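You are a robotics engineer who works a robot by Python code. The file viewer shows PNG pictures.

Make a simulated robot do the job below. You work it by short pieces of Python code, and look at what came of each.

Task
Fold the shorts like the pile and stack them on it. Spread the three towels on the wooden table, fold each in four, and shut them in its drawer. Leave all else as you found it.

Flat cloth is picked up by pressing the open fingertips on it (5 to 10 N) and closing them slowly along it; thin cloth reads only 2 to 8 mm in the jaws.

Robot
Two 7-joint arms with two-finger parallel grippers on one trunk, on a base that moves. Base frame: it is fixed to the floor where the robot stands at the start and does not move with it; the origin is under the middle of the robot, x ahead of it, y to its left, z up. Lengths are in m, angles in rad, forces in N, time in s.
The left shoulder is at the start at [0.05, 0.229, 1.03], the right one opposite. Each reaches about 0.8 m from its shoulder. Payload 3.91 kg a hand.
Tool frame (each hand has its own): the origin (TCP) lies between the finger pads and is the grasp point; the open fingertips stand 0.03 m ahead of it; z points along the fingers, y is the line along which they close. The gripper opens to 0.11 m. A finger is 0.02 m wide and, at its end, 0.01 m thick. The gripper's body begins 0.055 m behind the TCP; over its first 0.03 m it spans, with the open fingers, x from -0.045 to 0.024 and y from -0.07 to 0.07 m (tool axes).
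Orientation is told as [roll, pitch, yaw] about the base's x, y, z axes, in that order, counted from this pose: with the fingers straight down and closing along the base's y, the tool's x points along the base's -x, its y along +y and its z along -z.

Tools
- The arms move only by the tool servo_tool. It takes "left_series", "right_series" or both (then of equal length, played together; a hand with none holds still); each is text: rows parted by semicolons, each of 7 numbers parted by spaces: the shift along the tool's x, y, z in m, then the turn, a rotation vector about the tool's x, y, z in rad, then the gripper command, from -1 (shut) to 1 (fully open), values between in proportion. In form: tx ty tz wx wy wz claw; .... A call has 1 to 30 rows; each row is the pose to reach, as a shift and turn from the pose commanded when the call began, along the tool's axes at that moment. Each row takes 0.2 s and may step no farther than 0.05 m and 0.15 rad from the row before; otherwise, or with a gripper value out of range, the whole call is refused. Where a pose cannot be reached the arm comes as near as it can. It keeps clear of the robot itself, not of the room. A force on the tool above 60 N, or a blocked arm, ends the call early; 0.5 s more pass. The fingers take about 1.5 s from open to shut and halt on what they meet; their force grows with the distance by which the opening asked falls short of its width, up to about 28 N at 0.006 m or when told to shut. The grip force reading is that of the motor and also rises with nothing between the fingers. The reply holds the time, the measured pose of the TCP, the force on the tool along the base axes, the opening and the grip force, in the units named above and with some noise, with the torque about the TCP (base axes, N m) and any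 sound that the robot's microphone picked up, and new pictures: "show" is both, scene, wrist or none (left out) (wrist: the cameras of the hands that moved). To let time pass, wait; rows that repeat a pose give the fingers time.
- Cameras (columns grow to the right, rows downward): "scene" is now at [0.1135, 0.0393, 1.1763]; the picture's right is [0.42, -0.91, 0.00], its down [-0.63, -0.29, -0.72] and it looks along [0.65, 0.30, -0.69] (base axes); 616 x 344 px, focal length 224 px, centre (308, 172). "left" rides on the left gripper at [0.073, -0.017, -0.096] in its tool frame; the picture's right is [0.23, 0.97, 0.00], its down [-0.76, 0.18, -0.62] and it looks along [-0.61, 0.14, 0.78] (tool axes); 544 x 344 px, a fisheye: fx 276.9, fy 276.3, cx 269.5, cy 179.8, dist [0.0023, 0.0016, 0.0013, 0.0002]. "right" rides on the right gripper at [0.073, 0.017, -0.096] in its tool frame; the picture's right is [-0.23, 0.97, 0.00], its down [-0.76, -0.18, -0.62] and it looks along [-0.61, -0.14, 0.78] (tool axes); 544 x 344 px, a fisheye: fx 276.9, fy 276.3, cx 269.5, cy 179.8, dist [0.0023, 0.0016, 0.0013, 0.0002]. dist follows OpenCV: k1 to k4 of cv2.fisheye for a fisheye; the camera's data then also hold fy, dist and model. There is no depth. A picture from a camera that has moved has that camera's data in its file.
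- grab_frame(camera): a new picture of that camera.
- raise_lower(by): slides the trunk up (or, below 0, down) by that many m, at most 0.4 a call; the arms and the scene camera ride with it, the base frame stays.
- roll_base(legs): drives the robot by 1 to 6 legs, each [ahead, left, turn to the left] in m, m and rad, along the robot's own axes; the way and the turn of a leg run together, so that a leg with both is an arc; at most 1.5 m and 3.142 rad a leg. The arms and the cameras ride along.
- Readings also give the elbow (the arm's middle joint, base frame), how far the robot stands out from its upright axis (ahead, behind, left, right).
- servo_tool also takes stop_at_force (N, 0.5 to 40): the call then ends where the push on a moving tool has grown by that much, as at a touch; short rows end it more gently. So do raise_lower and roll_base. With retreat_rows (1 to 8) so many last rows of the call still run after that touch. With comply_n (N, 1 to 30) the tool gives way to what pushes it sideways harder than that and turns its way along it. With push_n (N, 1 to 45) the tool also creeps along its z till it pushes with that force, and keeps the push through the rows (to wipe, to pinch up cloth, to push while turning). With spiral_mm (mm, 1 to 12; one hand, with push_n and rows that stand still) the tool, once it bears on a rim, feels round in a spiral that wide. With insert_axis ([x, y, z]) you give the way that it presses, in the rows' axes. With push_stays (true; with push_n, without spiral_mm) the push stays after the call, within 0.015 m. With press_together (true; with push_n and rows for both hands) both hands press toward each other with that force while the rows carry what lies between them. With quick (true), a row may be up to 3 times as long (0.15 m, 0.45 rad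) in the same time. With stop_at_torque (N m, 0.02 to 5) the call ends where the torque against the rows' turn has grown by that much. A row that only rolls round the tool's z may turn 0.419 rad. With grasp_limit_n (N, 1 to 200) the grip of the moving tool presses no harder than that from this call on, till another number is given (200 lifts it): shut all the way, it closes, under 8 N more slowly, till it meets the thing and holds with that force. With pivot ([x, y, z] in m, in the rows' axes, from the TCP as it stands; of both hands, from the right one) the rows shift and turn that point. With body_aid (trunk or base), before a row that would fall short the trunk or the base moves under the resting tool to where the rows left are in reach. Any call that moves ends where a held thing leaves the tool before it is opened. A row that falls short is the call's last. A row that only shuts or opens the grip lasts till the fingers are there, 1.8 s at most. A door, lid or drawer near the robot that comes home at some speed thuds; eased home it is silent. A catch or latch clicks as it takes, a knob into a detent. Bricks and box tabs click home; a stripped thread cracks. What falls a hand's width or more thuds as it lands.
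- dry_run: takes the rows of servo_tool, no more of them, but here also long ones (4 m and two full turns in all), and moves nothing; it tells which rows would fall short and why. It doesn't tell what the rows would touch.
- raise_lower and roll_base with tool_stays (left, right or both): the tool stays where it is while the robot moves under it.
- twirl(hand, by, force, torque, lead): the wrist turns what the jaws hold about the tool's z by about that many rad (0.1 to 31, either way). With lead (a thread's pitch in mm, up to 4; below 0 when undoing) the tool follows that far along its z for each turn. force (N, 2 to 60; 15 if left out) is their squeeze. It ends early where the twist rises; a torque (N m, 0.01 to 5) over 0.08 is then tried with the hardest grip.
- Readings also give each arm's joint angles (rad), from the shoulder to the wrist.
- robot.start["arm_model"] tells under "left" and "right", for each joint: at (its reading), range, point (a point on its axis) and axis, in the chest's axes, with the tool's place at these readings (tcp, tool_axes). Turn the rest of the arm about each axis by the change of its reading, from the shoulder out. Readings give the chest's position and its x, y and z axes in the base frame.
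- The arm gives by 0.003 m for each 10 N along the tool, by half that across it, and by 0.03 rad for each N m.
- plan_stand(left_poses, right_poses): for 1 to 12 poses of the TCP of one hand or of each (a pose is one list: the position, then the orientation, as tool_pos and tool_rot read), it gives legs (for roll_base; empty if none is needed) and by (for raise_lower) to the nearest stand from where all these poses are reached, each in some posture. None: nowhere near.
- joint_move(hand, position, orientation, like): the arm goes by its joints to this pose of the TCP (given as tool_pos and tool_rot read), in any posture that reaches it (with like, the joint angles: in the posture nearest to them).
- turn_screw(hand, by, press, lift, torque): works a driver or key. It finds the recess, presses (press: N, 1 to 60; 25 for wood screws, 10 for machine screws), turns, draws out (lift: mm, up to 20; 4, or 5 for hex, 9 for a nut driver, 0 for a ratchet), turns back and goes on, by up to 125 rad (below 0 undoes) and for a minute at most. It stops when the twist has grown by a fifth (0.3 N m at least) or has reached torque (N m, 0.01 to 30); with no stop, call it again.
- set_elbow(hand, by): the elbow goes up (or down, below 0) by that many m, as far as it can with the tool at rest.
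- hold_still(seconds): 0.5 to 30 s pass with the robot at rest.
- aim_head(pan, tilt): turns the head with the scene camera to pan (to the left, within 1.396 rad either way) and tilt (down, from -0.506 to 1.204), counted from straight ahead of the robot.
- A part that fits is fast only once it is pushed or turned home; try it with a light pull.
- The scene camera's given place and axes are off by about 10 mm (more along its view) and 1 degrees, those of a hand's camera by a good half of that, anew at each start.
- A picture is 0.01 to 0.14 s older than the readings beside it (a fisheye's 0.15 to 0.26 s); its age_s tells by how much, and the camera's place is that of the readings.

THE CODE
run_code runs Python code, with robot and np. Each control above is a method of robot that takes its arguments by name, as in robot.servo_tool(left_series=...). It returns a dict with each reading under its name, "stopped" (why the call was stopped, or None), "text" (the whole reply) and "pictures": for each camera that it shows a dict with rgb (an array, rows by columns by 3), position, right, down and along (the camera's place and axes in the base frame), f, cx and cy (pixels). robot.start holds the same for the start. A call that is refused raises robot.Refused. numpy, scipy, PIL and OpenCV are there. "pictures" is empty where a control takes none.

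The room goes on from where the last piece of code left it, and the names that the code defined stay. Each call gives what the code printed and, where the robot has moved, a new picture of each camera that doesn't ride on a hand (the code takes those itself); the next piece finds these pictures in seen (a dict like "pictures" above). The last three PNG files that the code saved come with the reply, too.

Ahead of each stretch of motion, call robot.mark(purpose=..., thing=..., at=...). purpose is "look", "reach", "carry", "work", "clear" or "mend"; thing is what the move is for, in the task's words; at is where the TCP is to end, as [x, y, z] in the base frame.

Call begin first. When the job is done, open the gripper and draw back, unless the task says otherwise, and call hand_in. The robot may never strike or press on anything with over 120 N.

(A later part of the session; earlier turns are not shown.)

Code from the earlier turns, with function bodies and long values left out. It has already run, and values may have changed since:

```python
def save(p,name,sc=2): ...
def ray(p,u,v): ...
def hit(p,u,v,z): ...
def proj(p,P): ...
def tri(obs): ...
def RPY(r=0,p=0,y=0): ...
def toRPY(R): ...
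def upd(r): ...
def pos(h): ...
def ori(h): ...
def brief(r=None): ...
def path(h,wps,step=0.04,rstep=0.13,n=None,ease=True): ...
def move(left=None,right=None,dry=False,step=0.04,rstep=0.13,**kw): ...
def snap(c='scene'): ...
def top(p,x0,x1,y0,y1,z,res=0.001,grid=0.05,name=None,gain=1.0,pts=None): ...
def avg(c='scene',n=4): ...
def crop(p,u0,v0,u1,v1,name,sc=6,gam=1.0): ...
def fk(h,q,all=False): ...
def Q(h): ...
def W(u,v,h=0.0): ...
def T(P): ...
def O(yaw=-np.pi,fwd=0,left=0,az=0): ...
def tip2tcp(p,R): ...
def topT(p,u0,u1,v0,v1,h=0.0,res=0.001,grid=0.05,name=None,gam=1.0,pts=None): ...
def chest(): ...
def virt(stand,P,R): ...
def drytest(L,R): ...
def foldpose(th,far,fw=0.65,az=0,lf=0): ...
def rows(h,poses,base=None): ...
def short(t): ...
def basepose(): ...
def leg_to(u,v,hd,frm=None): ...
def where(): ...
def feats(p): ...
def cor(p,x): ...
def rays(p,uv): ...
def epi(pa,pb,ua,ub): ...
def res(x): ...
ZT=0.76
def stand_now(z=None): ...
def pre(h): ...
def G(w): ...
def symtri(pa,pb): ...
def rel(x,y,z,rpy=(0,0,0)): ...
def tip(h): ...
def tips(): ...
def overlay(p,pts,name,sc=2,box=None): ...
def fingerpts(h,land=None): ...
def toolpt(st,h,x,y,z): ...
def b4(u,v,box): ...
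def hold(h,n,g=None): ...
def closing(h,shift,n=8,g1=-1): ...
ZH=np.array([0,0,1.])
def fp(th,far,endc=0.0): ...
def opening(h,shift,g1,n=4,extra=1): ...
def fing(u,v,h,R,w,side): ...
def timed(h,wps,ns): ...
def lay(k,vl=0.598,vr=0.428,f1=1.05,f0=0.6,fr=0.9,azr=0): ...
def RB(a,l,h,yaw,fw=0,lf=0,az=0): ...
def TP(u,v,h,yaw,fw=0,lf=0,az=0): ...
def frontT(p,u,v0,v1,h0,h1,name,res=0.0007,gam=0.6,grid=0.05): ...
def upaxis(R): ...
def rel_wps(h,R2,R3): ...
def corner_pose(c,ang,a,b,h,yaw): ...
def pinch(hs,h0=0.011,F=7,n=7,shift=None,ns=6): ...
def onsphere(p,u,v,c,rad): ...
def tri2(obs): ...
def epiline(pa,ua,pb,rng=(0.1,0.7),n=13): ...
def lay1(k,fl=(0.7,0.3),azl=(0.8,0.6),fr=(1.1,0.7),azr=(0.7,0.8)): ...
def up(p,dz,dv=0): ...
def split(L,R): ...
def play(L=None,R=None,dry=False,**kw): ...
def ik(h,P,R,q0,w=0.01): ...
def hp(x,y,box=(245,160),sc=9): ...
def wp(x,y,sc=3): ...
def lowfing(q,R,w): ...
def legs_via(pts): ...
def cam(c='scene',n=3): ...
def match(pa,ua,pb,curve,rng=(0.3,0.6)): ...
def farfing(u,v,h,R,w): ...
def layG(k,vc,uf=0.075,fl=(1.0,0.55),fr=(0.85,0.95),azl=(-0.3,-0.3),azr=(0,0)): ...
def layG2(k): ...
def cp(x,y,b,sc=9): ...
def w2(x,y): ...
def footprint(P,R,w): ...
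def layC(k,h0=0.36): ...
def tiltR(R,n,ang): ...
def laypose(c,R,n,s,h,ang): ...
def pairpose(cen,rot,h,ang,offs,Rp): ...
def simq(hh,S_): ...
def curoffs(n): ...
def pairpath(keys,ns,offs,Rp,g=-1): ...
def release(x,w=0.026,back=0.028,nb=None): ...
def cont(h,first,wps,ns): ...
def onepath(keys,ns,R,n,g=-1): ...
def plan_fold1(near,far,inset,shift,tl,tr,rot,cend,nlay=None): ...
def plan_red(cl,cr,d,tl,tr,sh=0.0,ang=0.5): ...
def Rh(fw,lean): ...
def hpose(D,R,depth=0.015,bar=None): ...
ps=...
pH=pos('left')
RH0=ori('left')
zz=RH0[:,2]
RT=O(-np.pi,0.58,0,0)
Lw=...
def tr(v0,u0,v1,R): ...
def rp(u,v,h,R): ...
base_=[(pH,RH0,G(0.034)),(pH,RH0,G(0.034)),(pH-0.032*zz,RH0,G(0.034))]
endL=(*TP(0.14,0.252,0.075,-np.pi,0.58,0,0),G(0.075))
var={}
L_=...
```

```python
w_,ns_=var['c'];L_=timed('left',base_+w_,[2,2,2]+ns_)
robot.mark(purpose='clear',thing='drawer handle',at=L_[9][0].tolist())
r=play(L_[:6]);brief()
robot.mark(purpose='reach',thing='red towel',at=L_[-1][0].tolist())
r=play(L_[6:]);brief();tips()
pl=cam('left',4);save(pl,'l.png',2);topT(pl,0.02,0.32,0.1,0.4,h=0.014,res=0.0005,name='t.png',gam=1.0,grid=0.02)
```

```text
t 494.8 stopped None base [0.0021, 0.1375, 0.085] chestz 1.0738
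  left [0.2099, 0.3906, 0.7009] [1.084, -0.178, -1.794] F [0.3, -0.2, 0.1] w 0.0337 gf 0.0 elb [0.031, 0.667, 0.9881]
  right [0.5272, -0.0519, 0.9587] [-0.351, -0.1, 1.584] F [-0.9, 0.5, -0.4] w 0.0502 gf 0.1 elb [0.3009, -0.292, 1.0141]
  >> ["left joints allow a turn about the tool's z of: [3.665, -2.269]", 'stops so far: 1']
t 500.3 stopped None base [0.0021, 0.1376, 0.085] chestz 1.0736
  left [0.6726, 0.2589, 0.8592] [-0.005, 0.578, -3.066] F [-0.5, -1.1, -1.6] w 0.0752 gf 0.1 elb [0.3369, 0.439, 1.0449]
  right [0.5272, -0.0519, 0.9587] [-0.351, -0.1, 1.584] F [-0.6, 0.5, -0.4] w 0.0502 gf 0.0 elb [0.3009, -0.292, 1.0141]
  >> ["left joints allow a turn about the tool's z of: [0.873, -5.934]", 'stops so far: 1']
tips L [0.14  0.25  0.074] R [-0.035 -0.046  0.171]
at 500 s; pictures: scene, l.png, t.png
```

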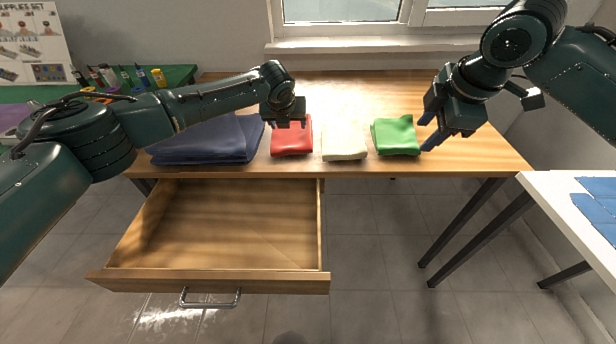

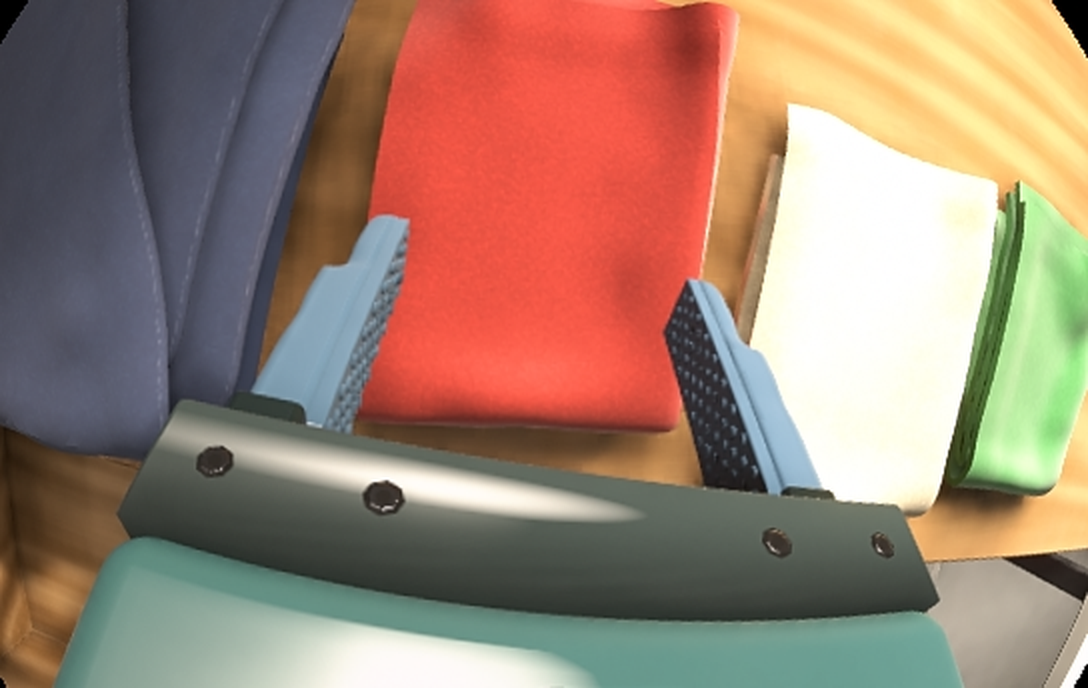

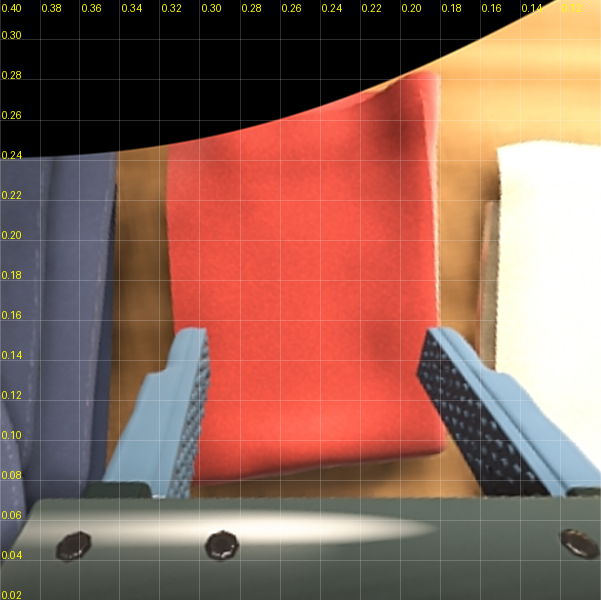

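```python
Rr_=O(-np.pi,0.56,0,0.04)
r=move([(*rp(0.163,0.247,0.045,Rr_),G(0.075)),(*rp(0.172,0.247,0.024,Rr_),G(0.075))],step=0.025);tips()
r=pinch(['left'],h0=0.019,F=10,n=10,ns=5)
pl=cam('left',3);save(pl,'l.png',2);ps=cam('scene',4);crop(ps,240,90,380,180,'c.png',7,0.9)
```

```text
tips L [0.171 0.247 0.024] R [-0.035 -0.046  0.171]
t 508.3 stopped None base [0.0021, 0.1376, 0.085] chestz 1.0736
  left [0.7141, 0.2577, 0.8031] [-0.001, 0.573, -3.028] F [-0.5, -1.3, 10.7] w 0.0149 gf 26.8 elb [0.34, 0.3609, 1.0131]
  right [0.5263, -0.0521, 0.9595] [-0.353, -0.1, 1.584] F [-0.7, 0.6, -0.3] w 0.0502 gf 0.0 elb [0.3009, -0.2919, 1.0141]
  >> ["left joints allow a turn about the tool's z of: [0.524, -5.585]", 'stops so far: 1']
tips L [0.181 0.246 0.018] R [-0.036 -0.046  0.171]
at 508 s; pictures: scene, l.png, c.png
```

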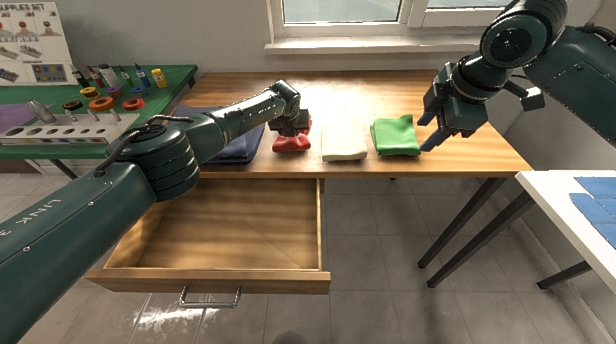

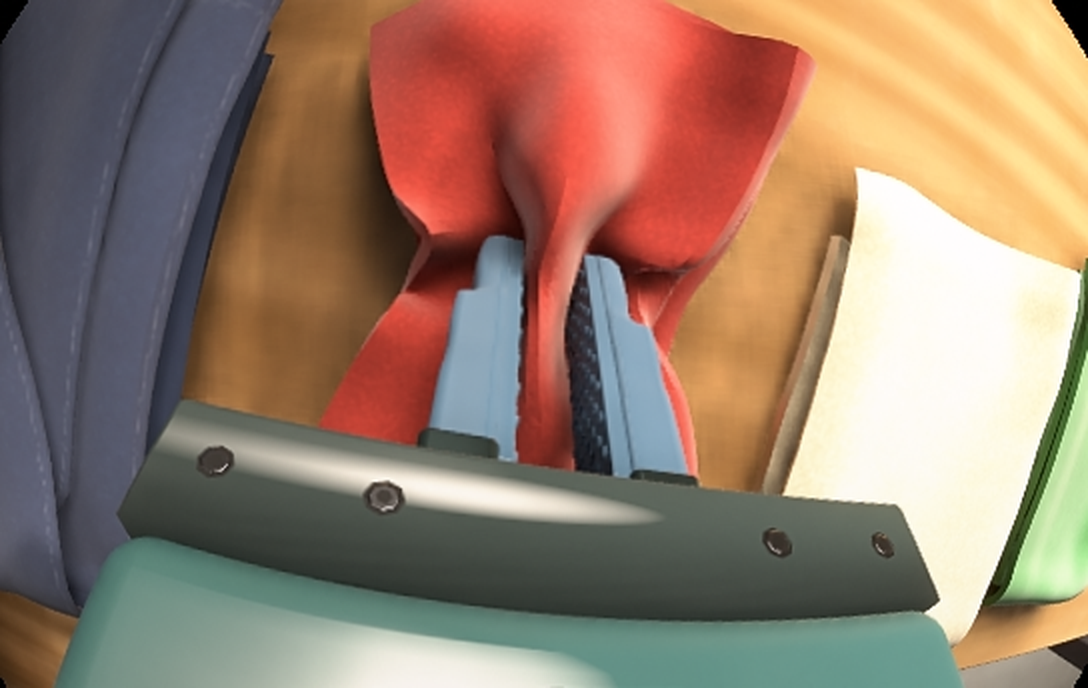

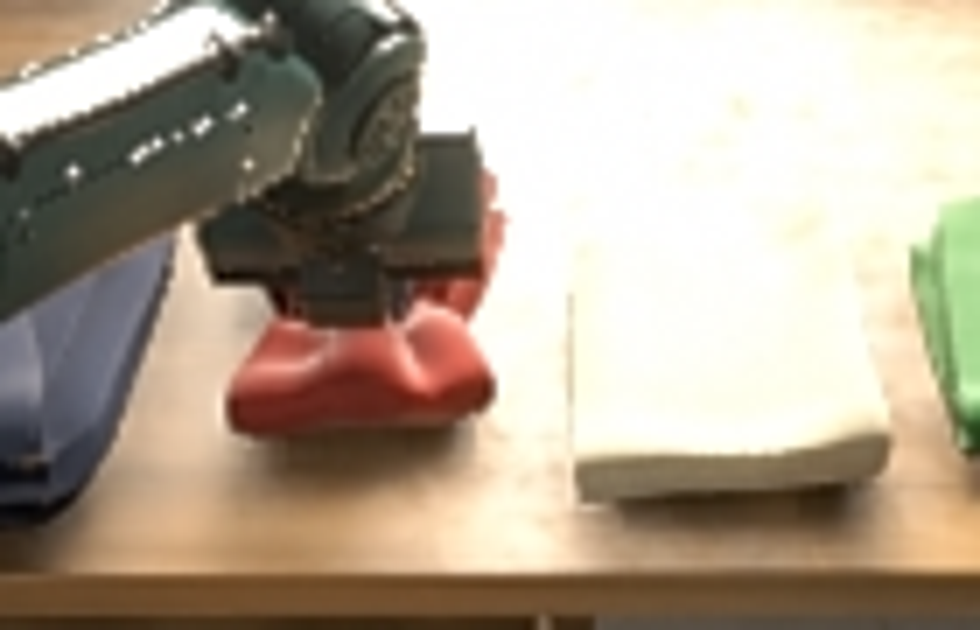

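```python
Rr_=ori('left')
robot.mark(purpose='carry',thing='red towel',at=rp(-0.08,0.55,-0.1,RT)[0].tolist())
r=move([(*rp(0.18,0.247,0.03,Rr_),-1),(*rp(0.15,0.25,0.085,RT),-1)],step=0.02);brief();tips()
pl=cam('left',2);save(pl,'l.png',2);ps=cam('scene',3);crop(ps,240,70,380,180,'c.png',7,0.9);pr=cam('right',2);save(pr,'r.png',2)
```

```text
t 510.3 stopped None base [0.0021, 0.1375, 0.085] chestz 1.0736
  left [0.6827, 0.2608, 0.8632] [0.0, 0.562, -3.056] F [-0.2, -1.2, -2.5] w 0.0142 gf 25.2 elb [0.3378, 0.4281, 1.0408]
  right [0.5272, -0.052, 0.9586] [-0.351, -0.1, 1.584] F [-0.7, 0.4, -0.3] w 0.0502 gf 0.0 elb [0.3009, -0.2919, 1.0141]
  >> ["left joints allow a turn about the tool's z of: [0.698, -5.934]", 'stops so far: 1']
tips L [0.15  0.251 0.078] R [-0.035 -0.046  0.171]
at 511 s; pictures: scene, l.png, c.png, r.png
```

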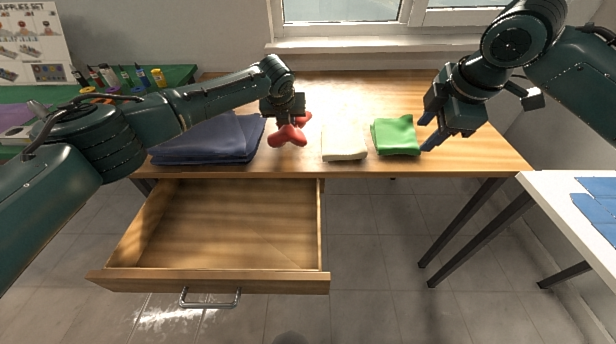

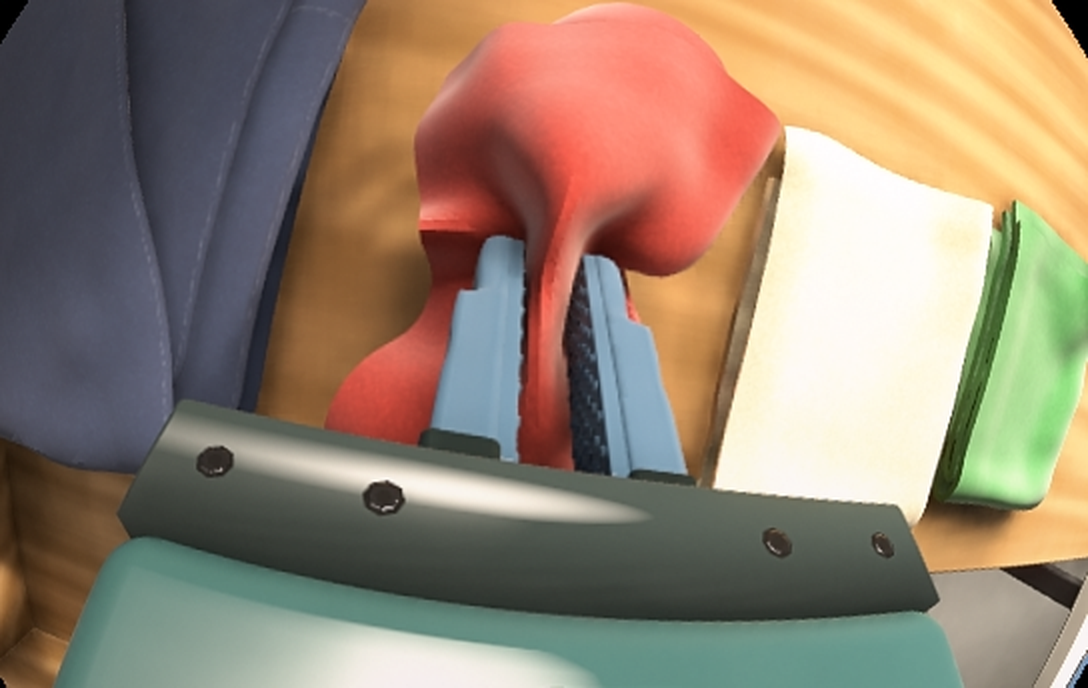

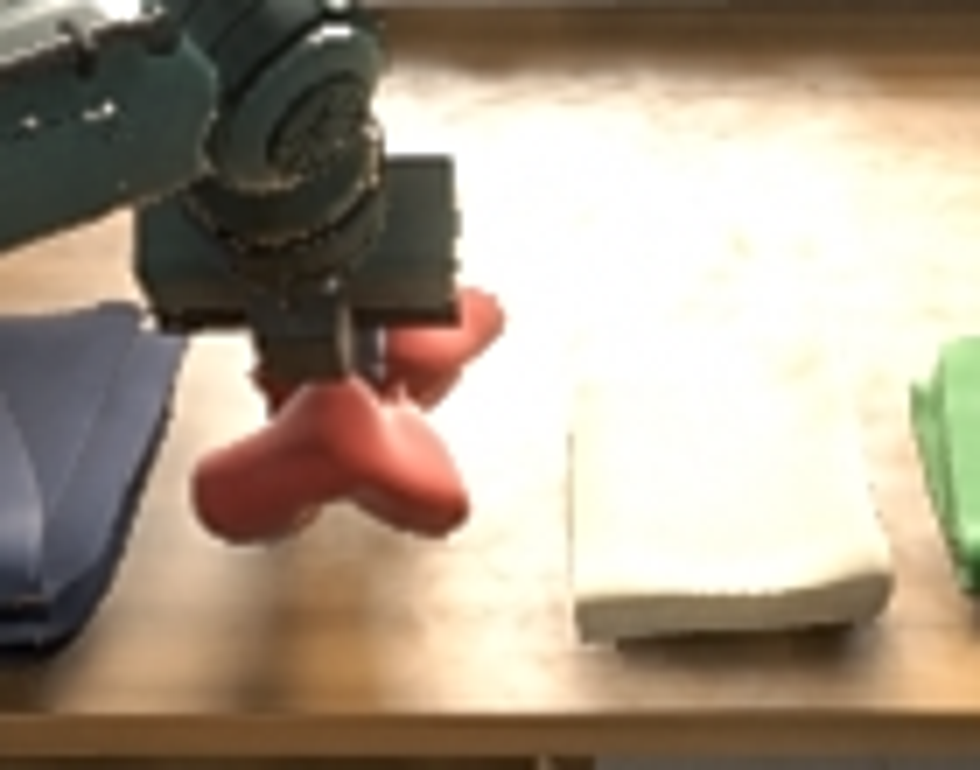

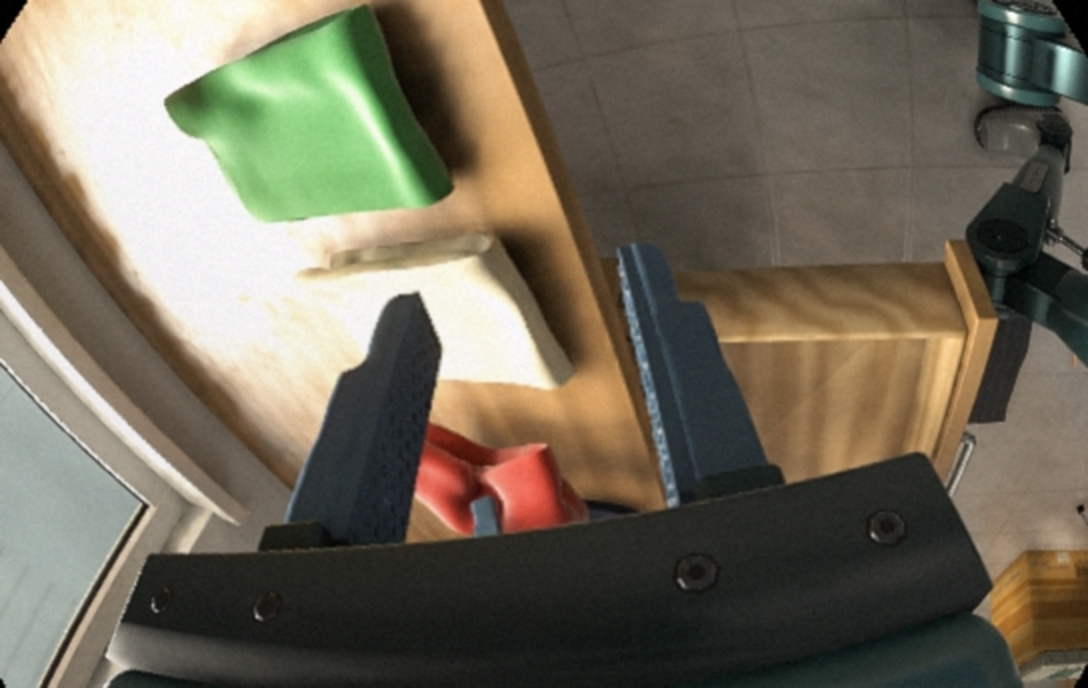

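```python
RT=O(-np.pi,0.57,0,0)
Lw=[(*rp(0.02,0.26,0.095,RT),-1),(*rp(-0.065,0.34,0.07,RT),-1),(*rp(-0.075,0.5,0.015,RT),-1),(*rp(-0.072,0.546,-0.03,RT),-1)]
t=move(Lw,dry=True,step=0.033)
if 'every row' in str(t):
    r=move(Lw,step=0.033);brief();tips()
    pl=cam('left',3);ps=cam('scene',3);crop(ps,60,110,340,310,'c.png',4,0.8)
    pts_=[(W(u_,0.636,-0.04),(255,0,0)) for u_ in np.linspace(-0.22,0.02,9)]+[(W(u_,0.636,-0.12),(0,255,0)) for u_ in np.linspace(-0.22,0.02,9)]+[(W(-0.228,v_,-0.12),(0,255,0)) for v_ in np.linspace(0.2,0.63,9)]
    overlay(pl,pts_,'l.png',2)
```

```text
dry: every row is in reach
t 514.8 stopped None base [0.0021, 0.1375, 0.085] chestz 1.0736
  left [0.439, 0.5381, 0.7532] [0.002, 0.576, -3.061] F [-0.2, -1.3, -2.0] w 0.0142 gf 24.9 elb [0.1021, 0.6701, 1.0391]
  right [0.5272, -0.0519, 0.9586] [-0.351, -0.1, 1.584] F [-0.9, 0.5, -0.4] w 0.0502 gf 0.1 elb [0.3009, -0.2919, 1.0141]
  >> ["left joints allow a turn about the tool's z of: [0.873, -6.283]", 'stops so far: 1']
tips L [-0.071  0.547 -0.032] R [-0.035 -0.046  0.171]
at 516 s; pictures: scene, c.png, l.png
```

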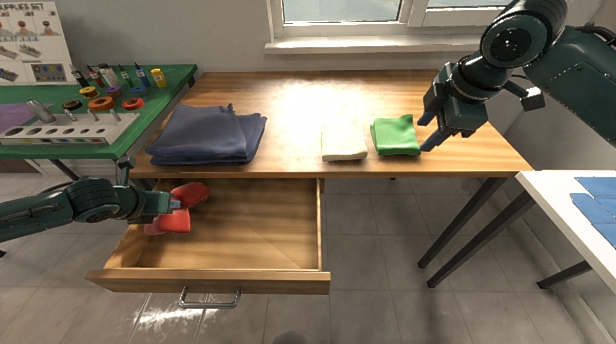

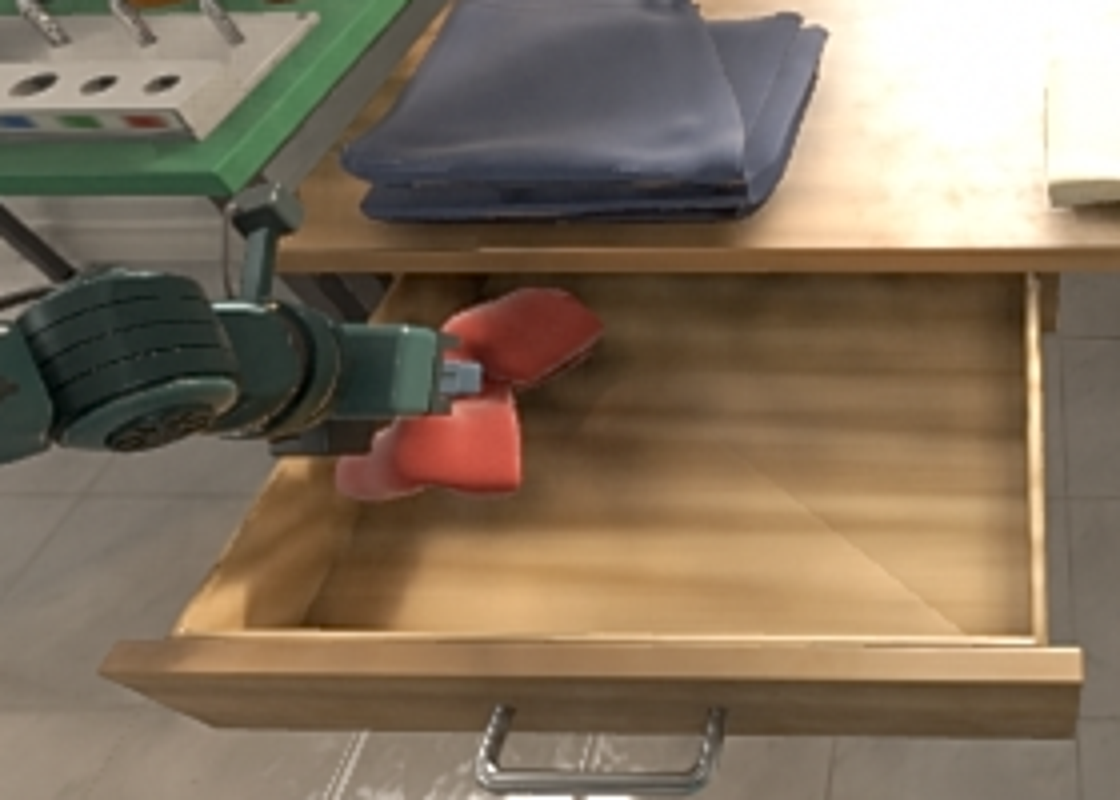

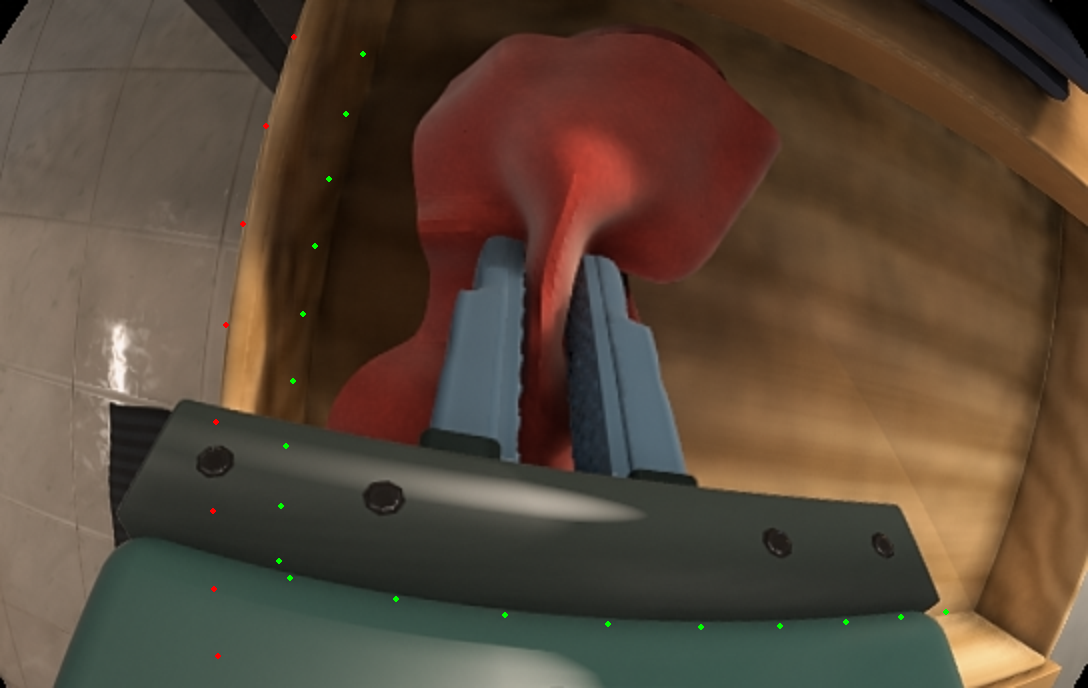

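```python
Lw=[(*rp(-0.074,0.548,-0.06,RT),-1),(*rp(-0.094,0.549,-0.085,RT),-1),(*rp(-0.101,0.549,-0.096,RT),-1)]
r=move(Lw,step=0.015);brief();tips()
p0=cam('left',1);save(p0,'l0.png',2)
r=play([(*rp(-0.101,0.549,-0.096-0.003*i,RT),-1) for i in range(1,6)],None,stop_at_force=3);brief();tips()
pl=cam('left',2);save(pl,'l.png',2);ps=cam('scene',3);crop(ps,60,110,340,310,'c.png',4,0.8)
```

```text
t 517.5 stopped None base [0.0022, 0.1375, 0.085] chestz 1.0737
  left [0.4099, 0.5383, 0.6923] [0.002, 0.576, -3.07] F [1.3, -0.9, 2.8] w 0.0139 gf 24.2 elb [0.1, 0.6678, 1.0208]
  right [0.527, -0.0521, 0.9585] [-0.351, -0.1, 1.584] F [-0.8, 0.4, -0.4] w 0.0502 gf 0.1 elb [0.3011, -0.2921, 1.0129]
  >> ["left joints allow a turn about the tool's z of: [1.396, -6.283]", 'stops so far: 1']
tips L [-0.1    0.549 -0.093] R [-0.036 -0.046  0.17 ]
t 518.4 stopped stopped in row 2 (left hand): the force on the tool changed by as much as was asked; the commanded pose now lies on the row's line, as far along as the tool got base [0.0021, 0.1375, 0.085] chestz 1.0735
  left [0.4095, 0.5378, 0.6919] [0.0, 0.576, -3.063] F [0.7, 0.3, 3.6] w 0.0139 gf 24.9 elb [0.1, 0.6678, 1.0208]
  right [0.527, -0.0522, 0.9585] [-0.351, -0.1, 1.584] F [-0.6, 0.4, -0.1] w 0.0502 gf 0.1 elb [0.3011, -0.2921, 1.0129]
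  >> ["left joints allow a turn about the tool's z of: [1.396, -6.283]", 'stops so far: 1', "stopped in row 2 (left hand): the force on the tool changed by as much as was asked; the commanded pose now lies on the row's line, as far along as the tool got"]
tips L [-0.1    0.549 -0.093] R [-0.036 -0.047  0.17 ]
at 518 s; pictures: scene, l0.png, l.png, c.png
```

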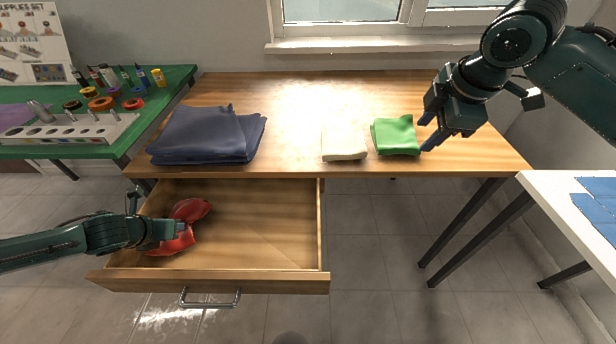

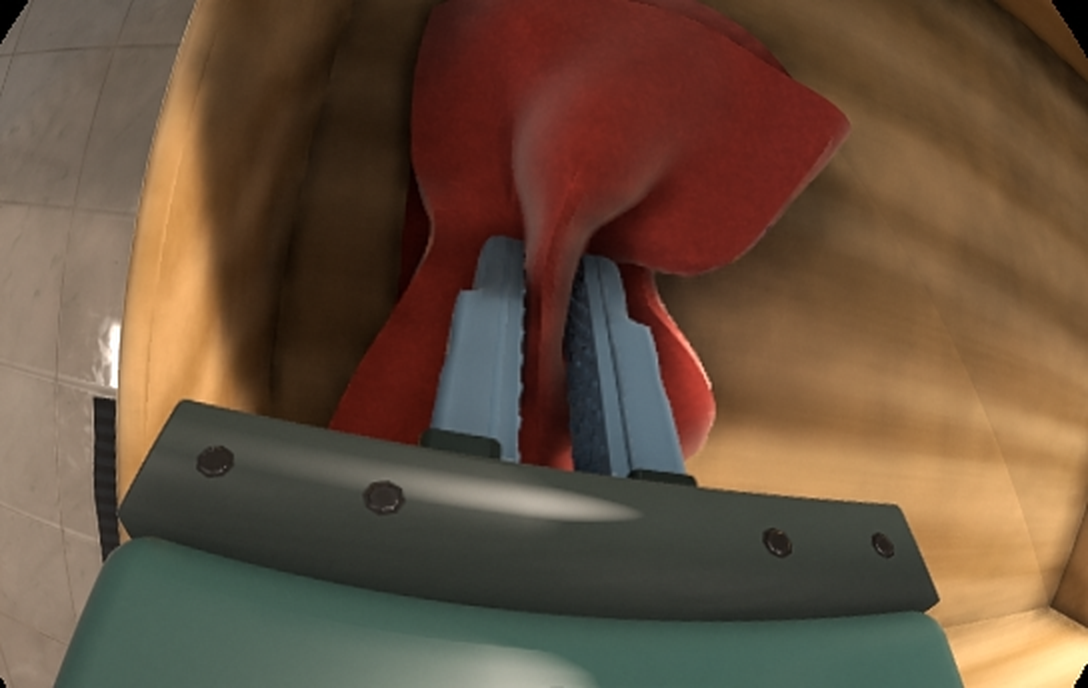

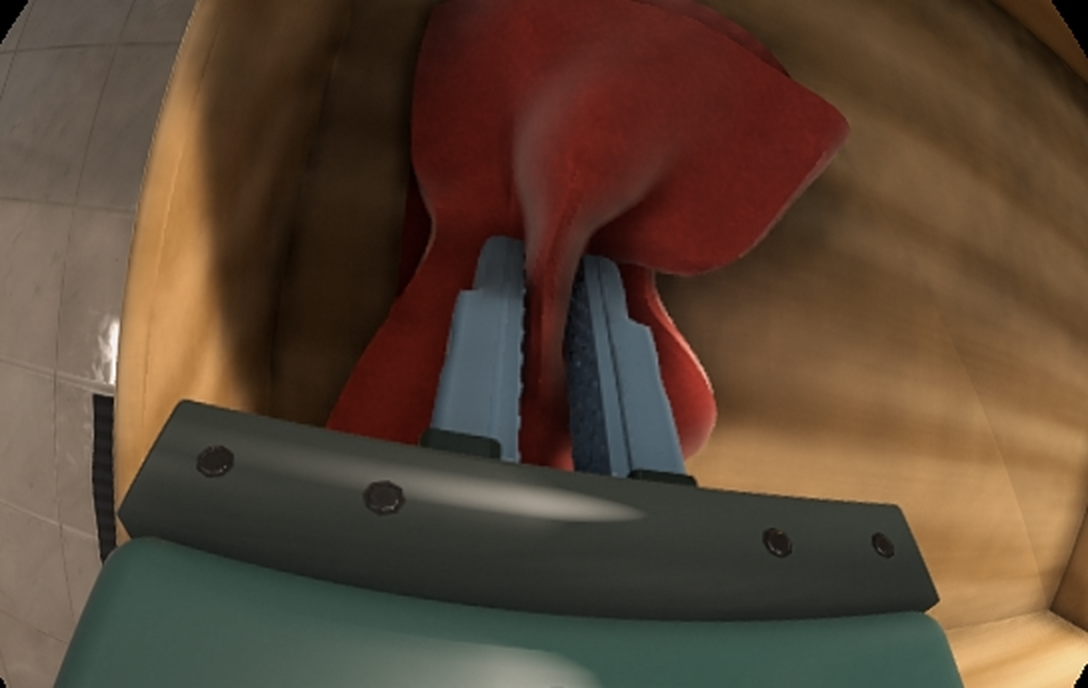

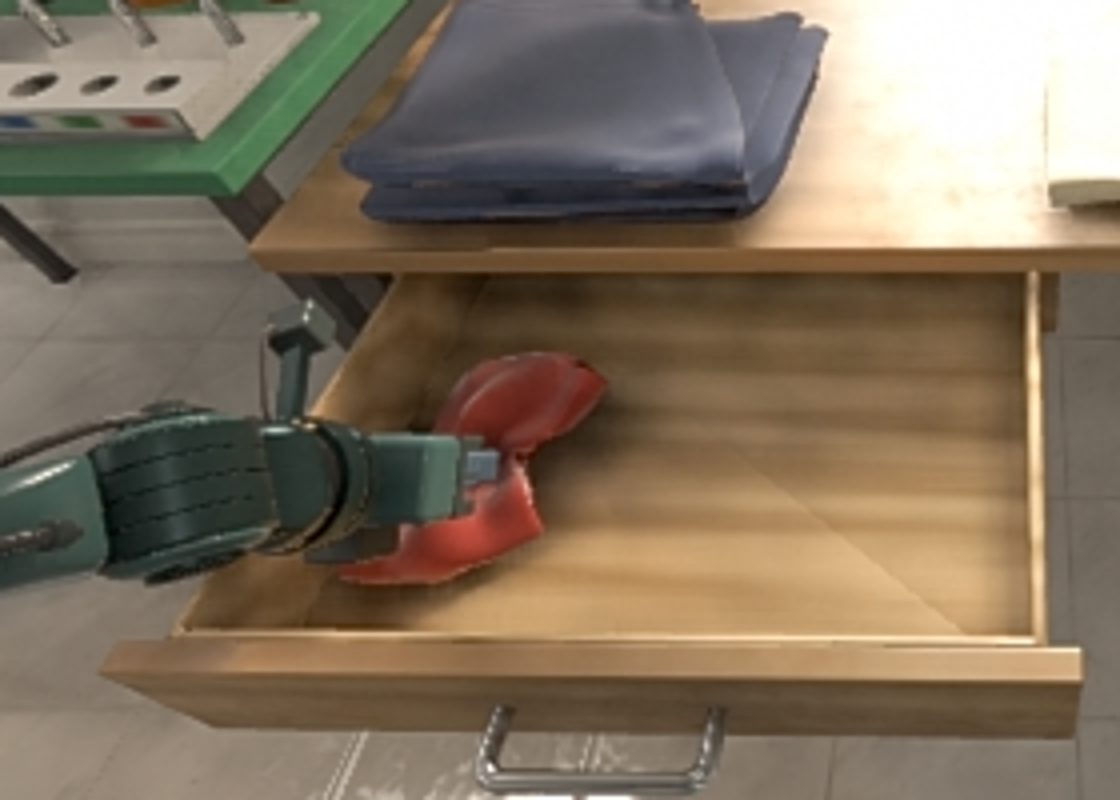

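```python
robot.mark(purpose='clear',thing='red towel',at=rp(-0.1,0.549,0.04,RT)[0].tolist())
p_=pos('left');R_=ori('left');g0=G(0.012)
L_=[(p_+ZH*0.0005,R_,g0+(G(0.082)-g0)*min(1,i/7)) for i in range(1,10)]
r=play(L_);brief();tips()
p0=cam('left',1);save(p0,'l0.png',2)
r=move([(p_+ZH*0.03,R_,G(0.082)),(*rp(-0.085,0.53,0.03,RT),G(0.08))],step=0.03);brief();tips()
pl=cam('left',4);save(pl,'l.png',2);ps=cam('scene',4);crop(ps,60,110,340,310,'c.png',4,0.8)
```

```text
t 526.4 stopped None base [0.0021, 0.1375, 0.085] chestz 1.0736
  left [0.4081, 0.5375, 0.6907] [-0.004, 0.564, -3.063] F [-0.4, -0.6, 1.3] w 0.0815 gf 0.1 elb [0.1011, 0.668, 1.021]
  right [0.5271, -0.052, 0.9586] [-0.351, -0.1, 1.584] F [-0.7, 0.7, -0.4] w 0.0502 gf 0.0 elb [0.3011, -0.2921, 1.0129]
  >> ["left joints allow a turn about the tool's z of: [1.396, -6.283]", 'stops so far: 1']
tips L [-0.102  0.549 -0.095] R [-0.035 -0.046  0.171]
t 528.0 stopped None base [0.0021, 0.1375, 0.085] chestz 1.0736
  left [0.4259, 0.5203, 0.8156] [-0.003, 0.572, -3.061] F [-0.3, 0.2, -0.1] w 0.0799 gf 0.2 elb [0.0829, 0.675, 1.052]
  right [0.5272, -0.0519, 0.9585] [-0.351, -0.1, 1.584] F [-0.6, 0.4, -0.4] w 0.0502 gf 0.0 elb [0.3011, -0.2921, 1.0129]
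  >> ["left joints allow a turn about the tool's z of: [0.873, -5.236]", 'stops so far: 1']
tips L [-0.085  0.53   0.03 ] R [-0.035 -0.046  0.17 ]
at 528 s; pictures: scene, l0.png, l.png, c.png
```

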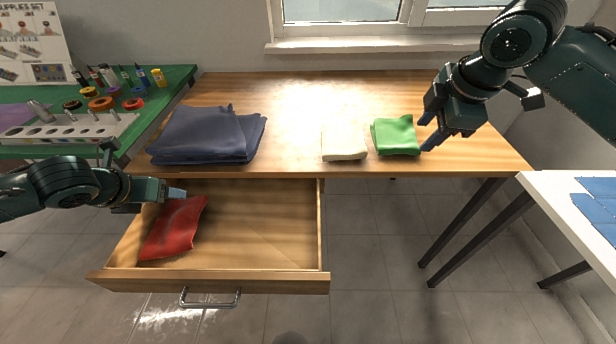

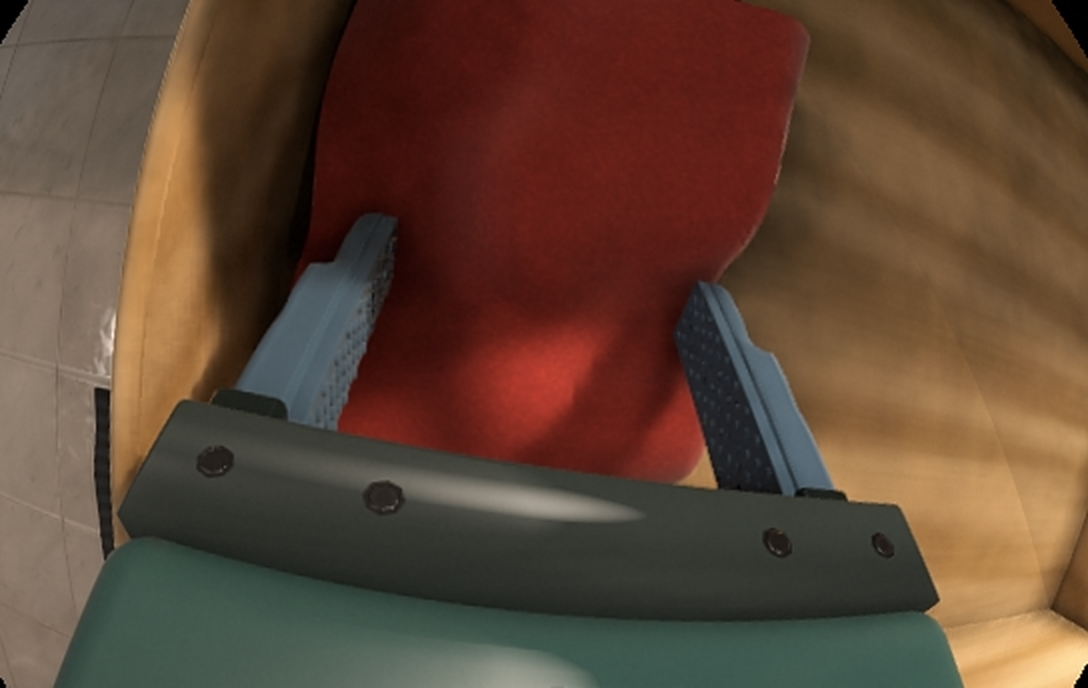

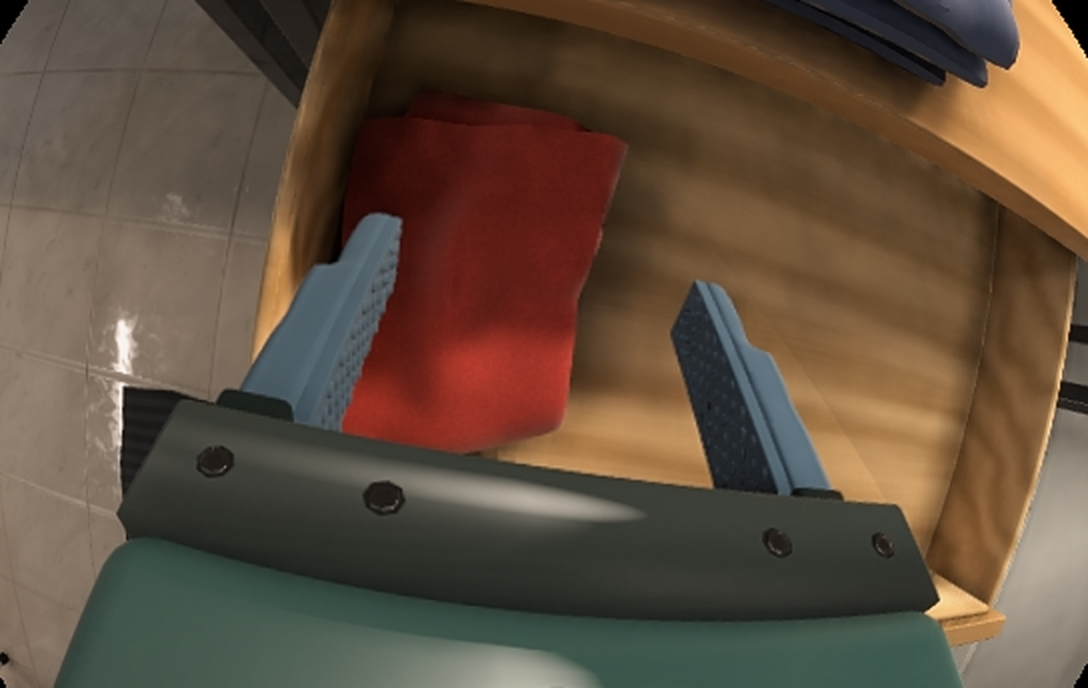

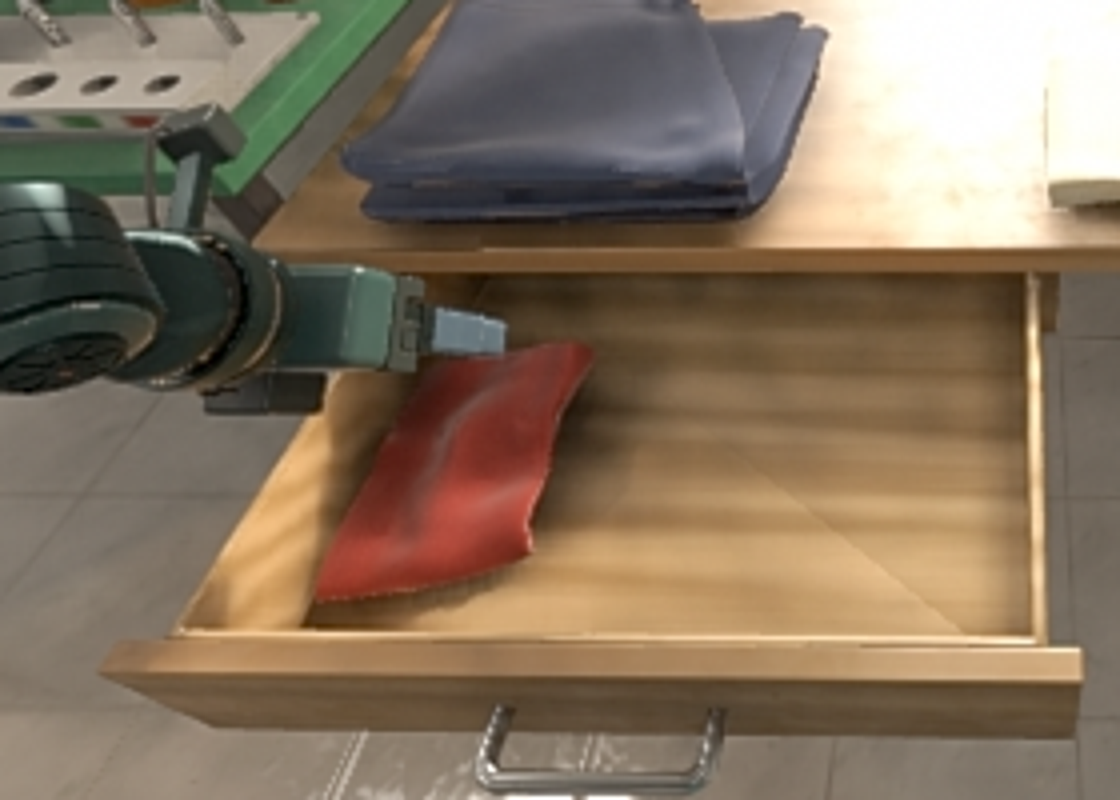

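```python
pl=cam('left',8);ps=cam('scene',8)
topT(pl,-0.24,0.04,0.42,0.66,h=-0.098,res=0.0004,name='t.png',gam=0.55,grid=0.02)
crop(ps,125,185,225,272,'c.png',10,0.55)
print('FR',tri2([(pl,313.5,72),(ps,208,196.5)]),'NR',tri2([(pl,280,214),(ps,193,247.5)]))
print('floor',tri2([(pl,463.5,286),(ps,316,268)]))
pr=cam('right',6);crop(pr,340,110,520,280,'c2.png',5,0.6)
```

```text
FR (array([-0.008,  0.491, -0.072]), [[-0.2, 0.2], [0.1, -0.1]]) NR (array([-0.154,  0.491, -0.099]), [[-0.9, 0.7], [0.4, -0.3]])
floor (array([-0.216,  0.176, -0.088]), [[5.2, -4.2], [-2.3, 4.1]])
at 528 s; pictures: t.png, c.png, c2.png
```

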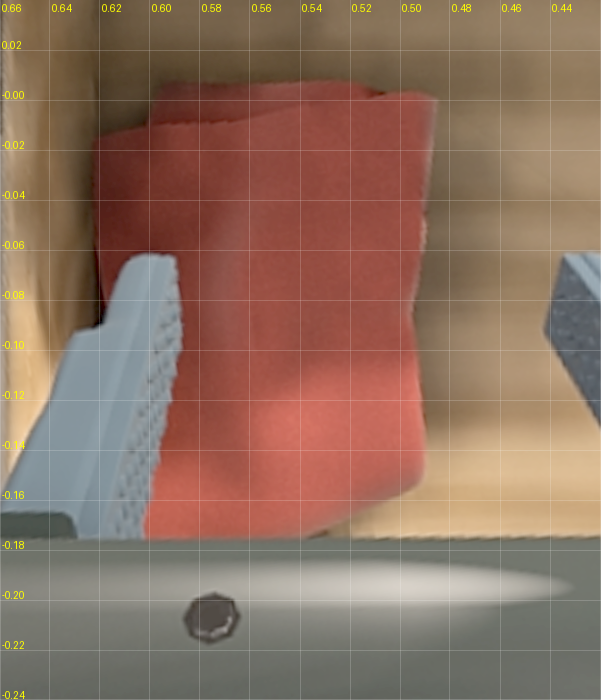

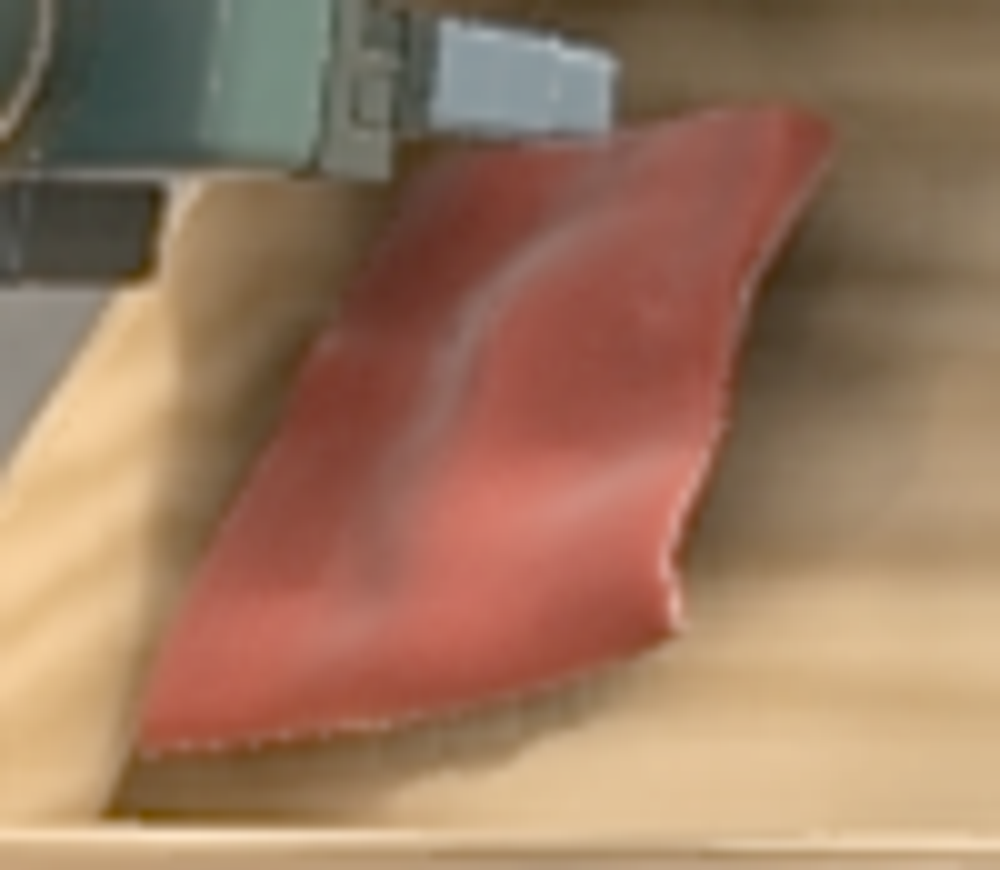

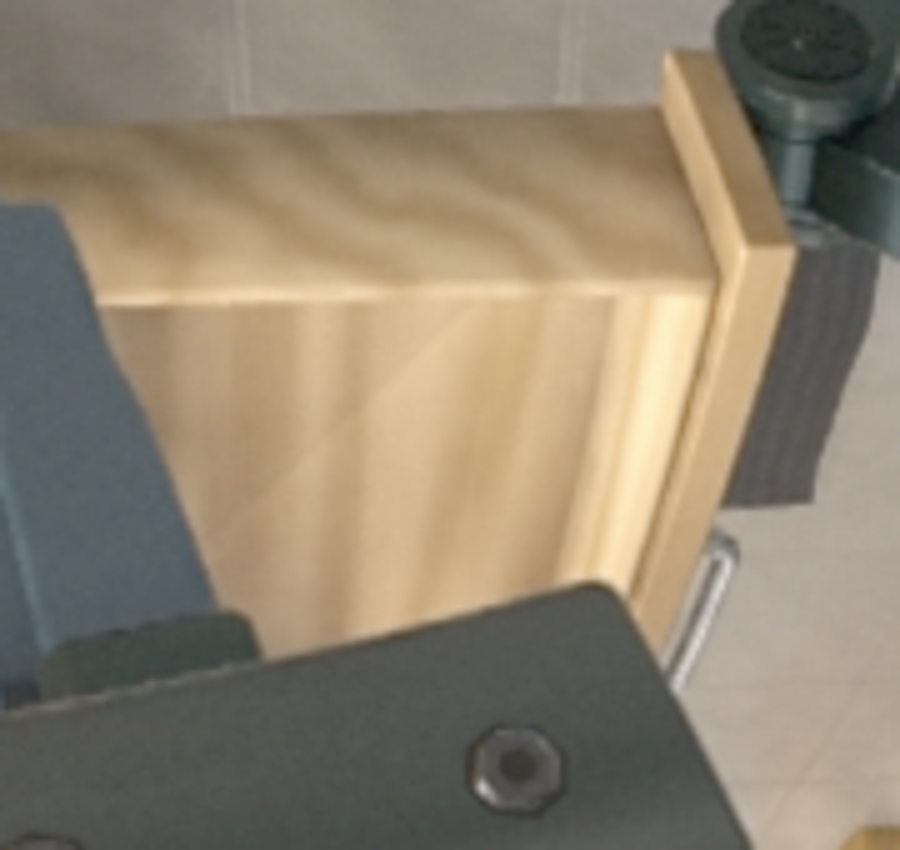

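```python
def hc(x,y): return (125+x/10-.5,185+y/10-.5)
curve=[hc(*p) for p in[(835,130),(800,190),(745,295),(722,400),(708,460),(680,510),(665,560),(682,628)]]
crop(pl,160,35,330,240,'c.png',5,0.5)
for pt in[(627,148),(612,200),(600,240),(585,285),(576,310),(573,350),(568,390),(562,425)]:
    print(pt,match(pl,(pt[0]/2-.25,pt[1]/2-.25),ps,curve,rng=(0.15,0.4)))
curve=[hc(*p) for p in[(682,628),(600,665),(500,697),(400,722),(250,742),(145,752)]]
for pt in[(540,435),(510,443),(480,451)]:
    print('near',pt,match(pl,(pt[0]/2-.25,pt[1]/2-.25),ps,curve,rng=(0.15,0.4)))
for hh in(-0.11,-0.10,-0.09):print(T(hit(ps,*hc(145,750),ZT+hh)))
```

```text
(627, 148) (array([-0.009,  0.491, -0.074]), np.float64(0.6))
(612, 200) (array([-0.037,  0.494, -0.072]), np.float64(0.1))
(600, 240) (array([-0.057,  0.496, -0.072]), np.float64(0.2))
(585, 285) (array([-0.079,  0.497, -0.077]), np.float64(0.1))
(576, 310) (array([-0.091,  0.498, -0.083]), np.float64(0.0))
(573, 350) (array([-0.11 ,  0.495, -0.083]), np.float64(0.1))
(568, 390) (array([-0.129,  0.494, -0.08 ]), np.float64(0.1))
(562, 425) (array([-0.148,  0.493, -0.085]), np.float64(0.0))
near (540, 435) (array([-0.158,  0.5  , -0.099]), np.float64(0.1))
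near (510, 443) (array([-0.165,  0.514, -0.1  ]), np.float64(0.2))
near (480, 451) (array([-0.172,  0.529, -0.099]), np.float64(0.2))
[-0.184  0.626 -0.11 ]
[-0.188  0.618 -0.1  ]
[-0.192  0.61  -0.09 ]
at 528 s; pictures: c.png
```

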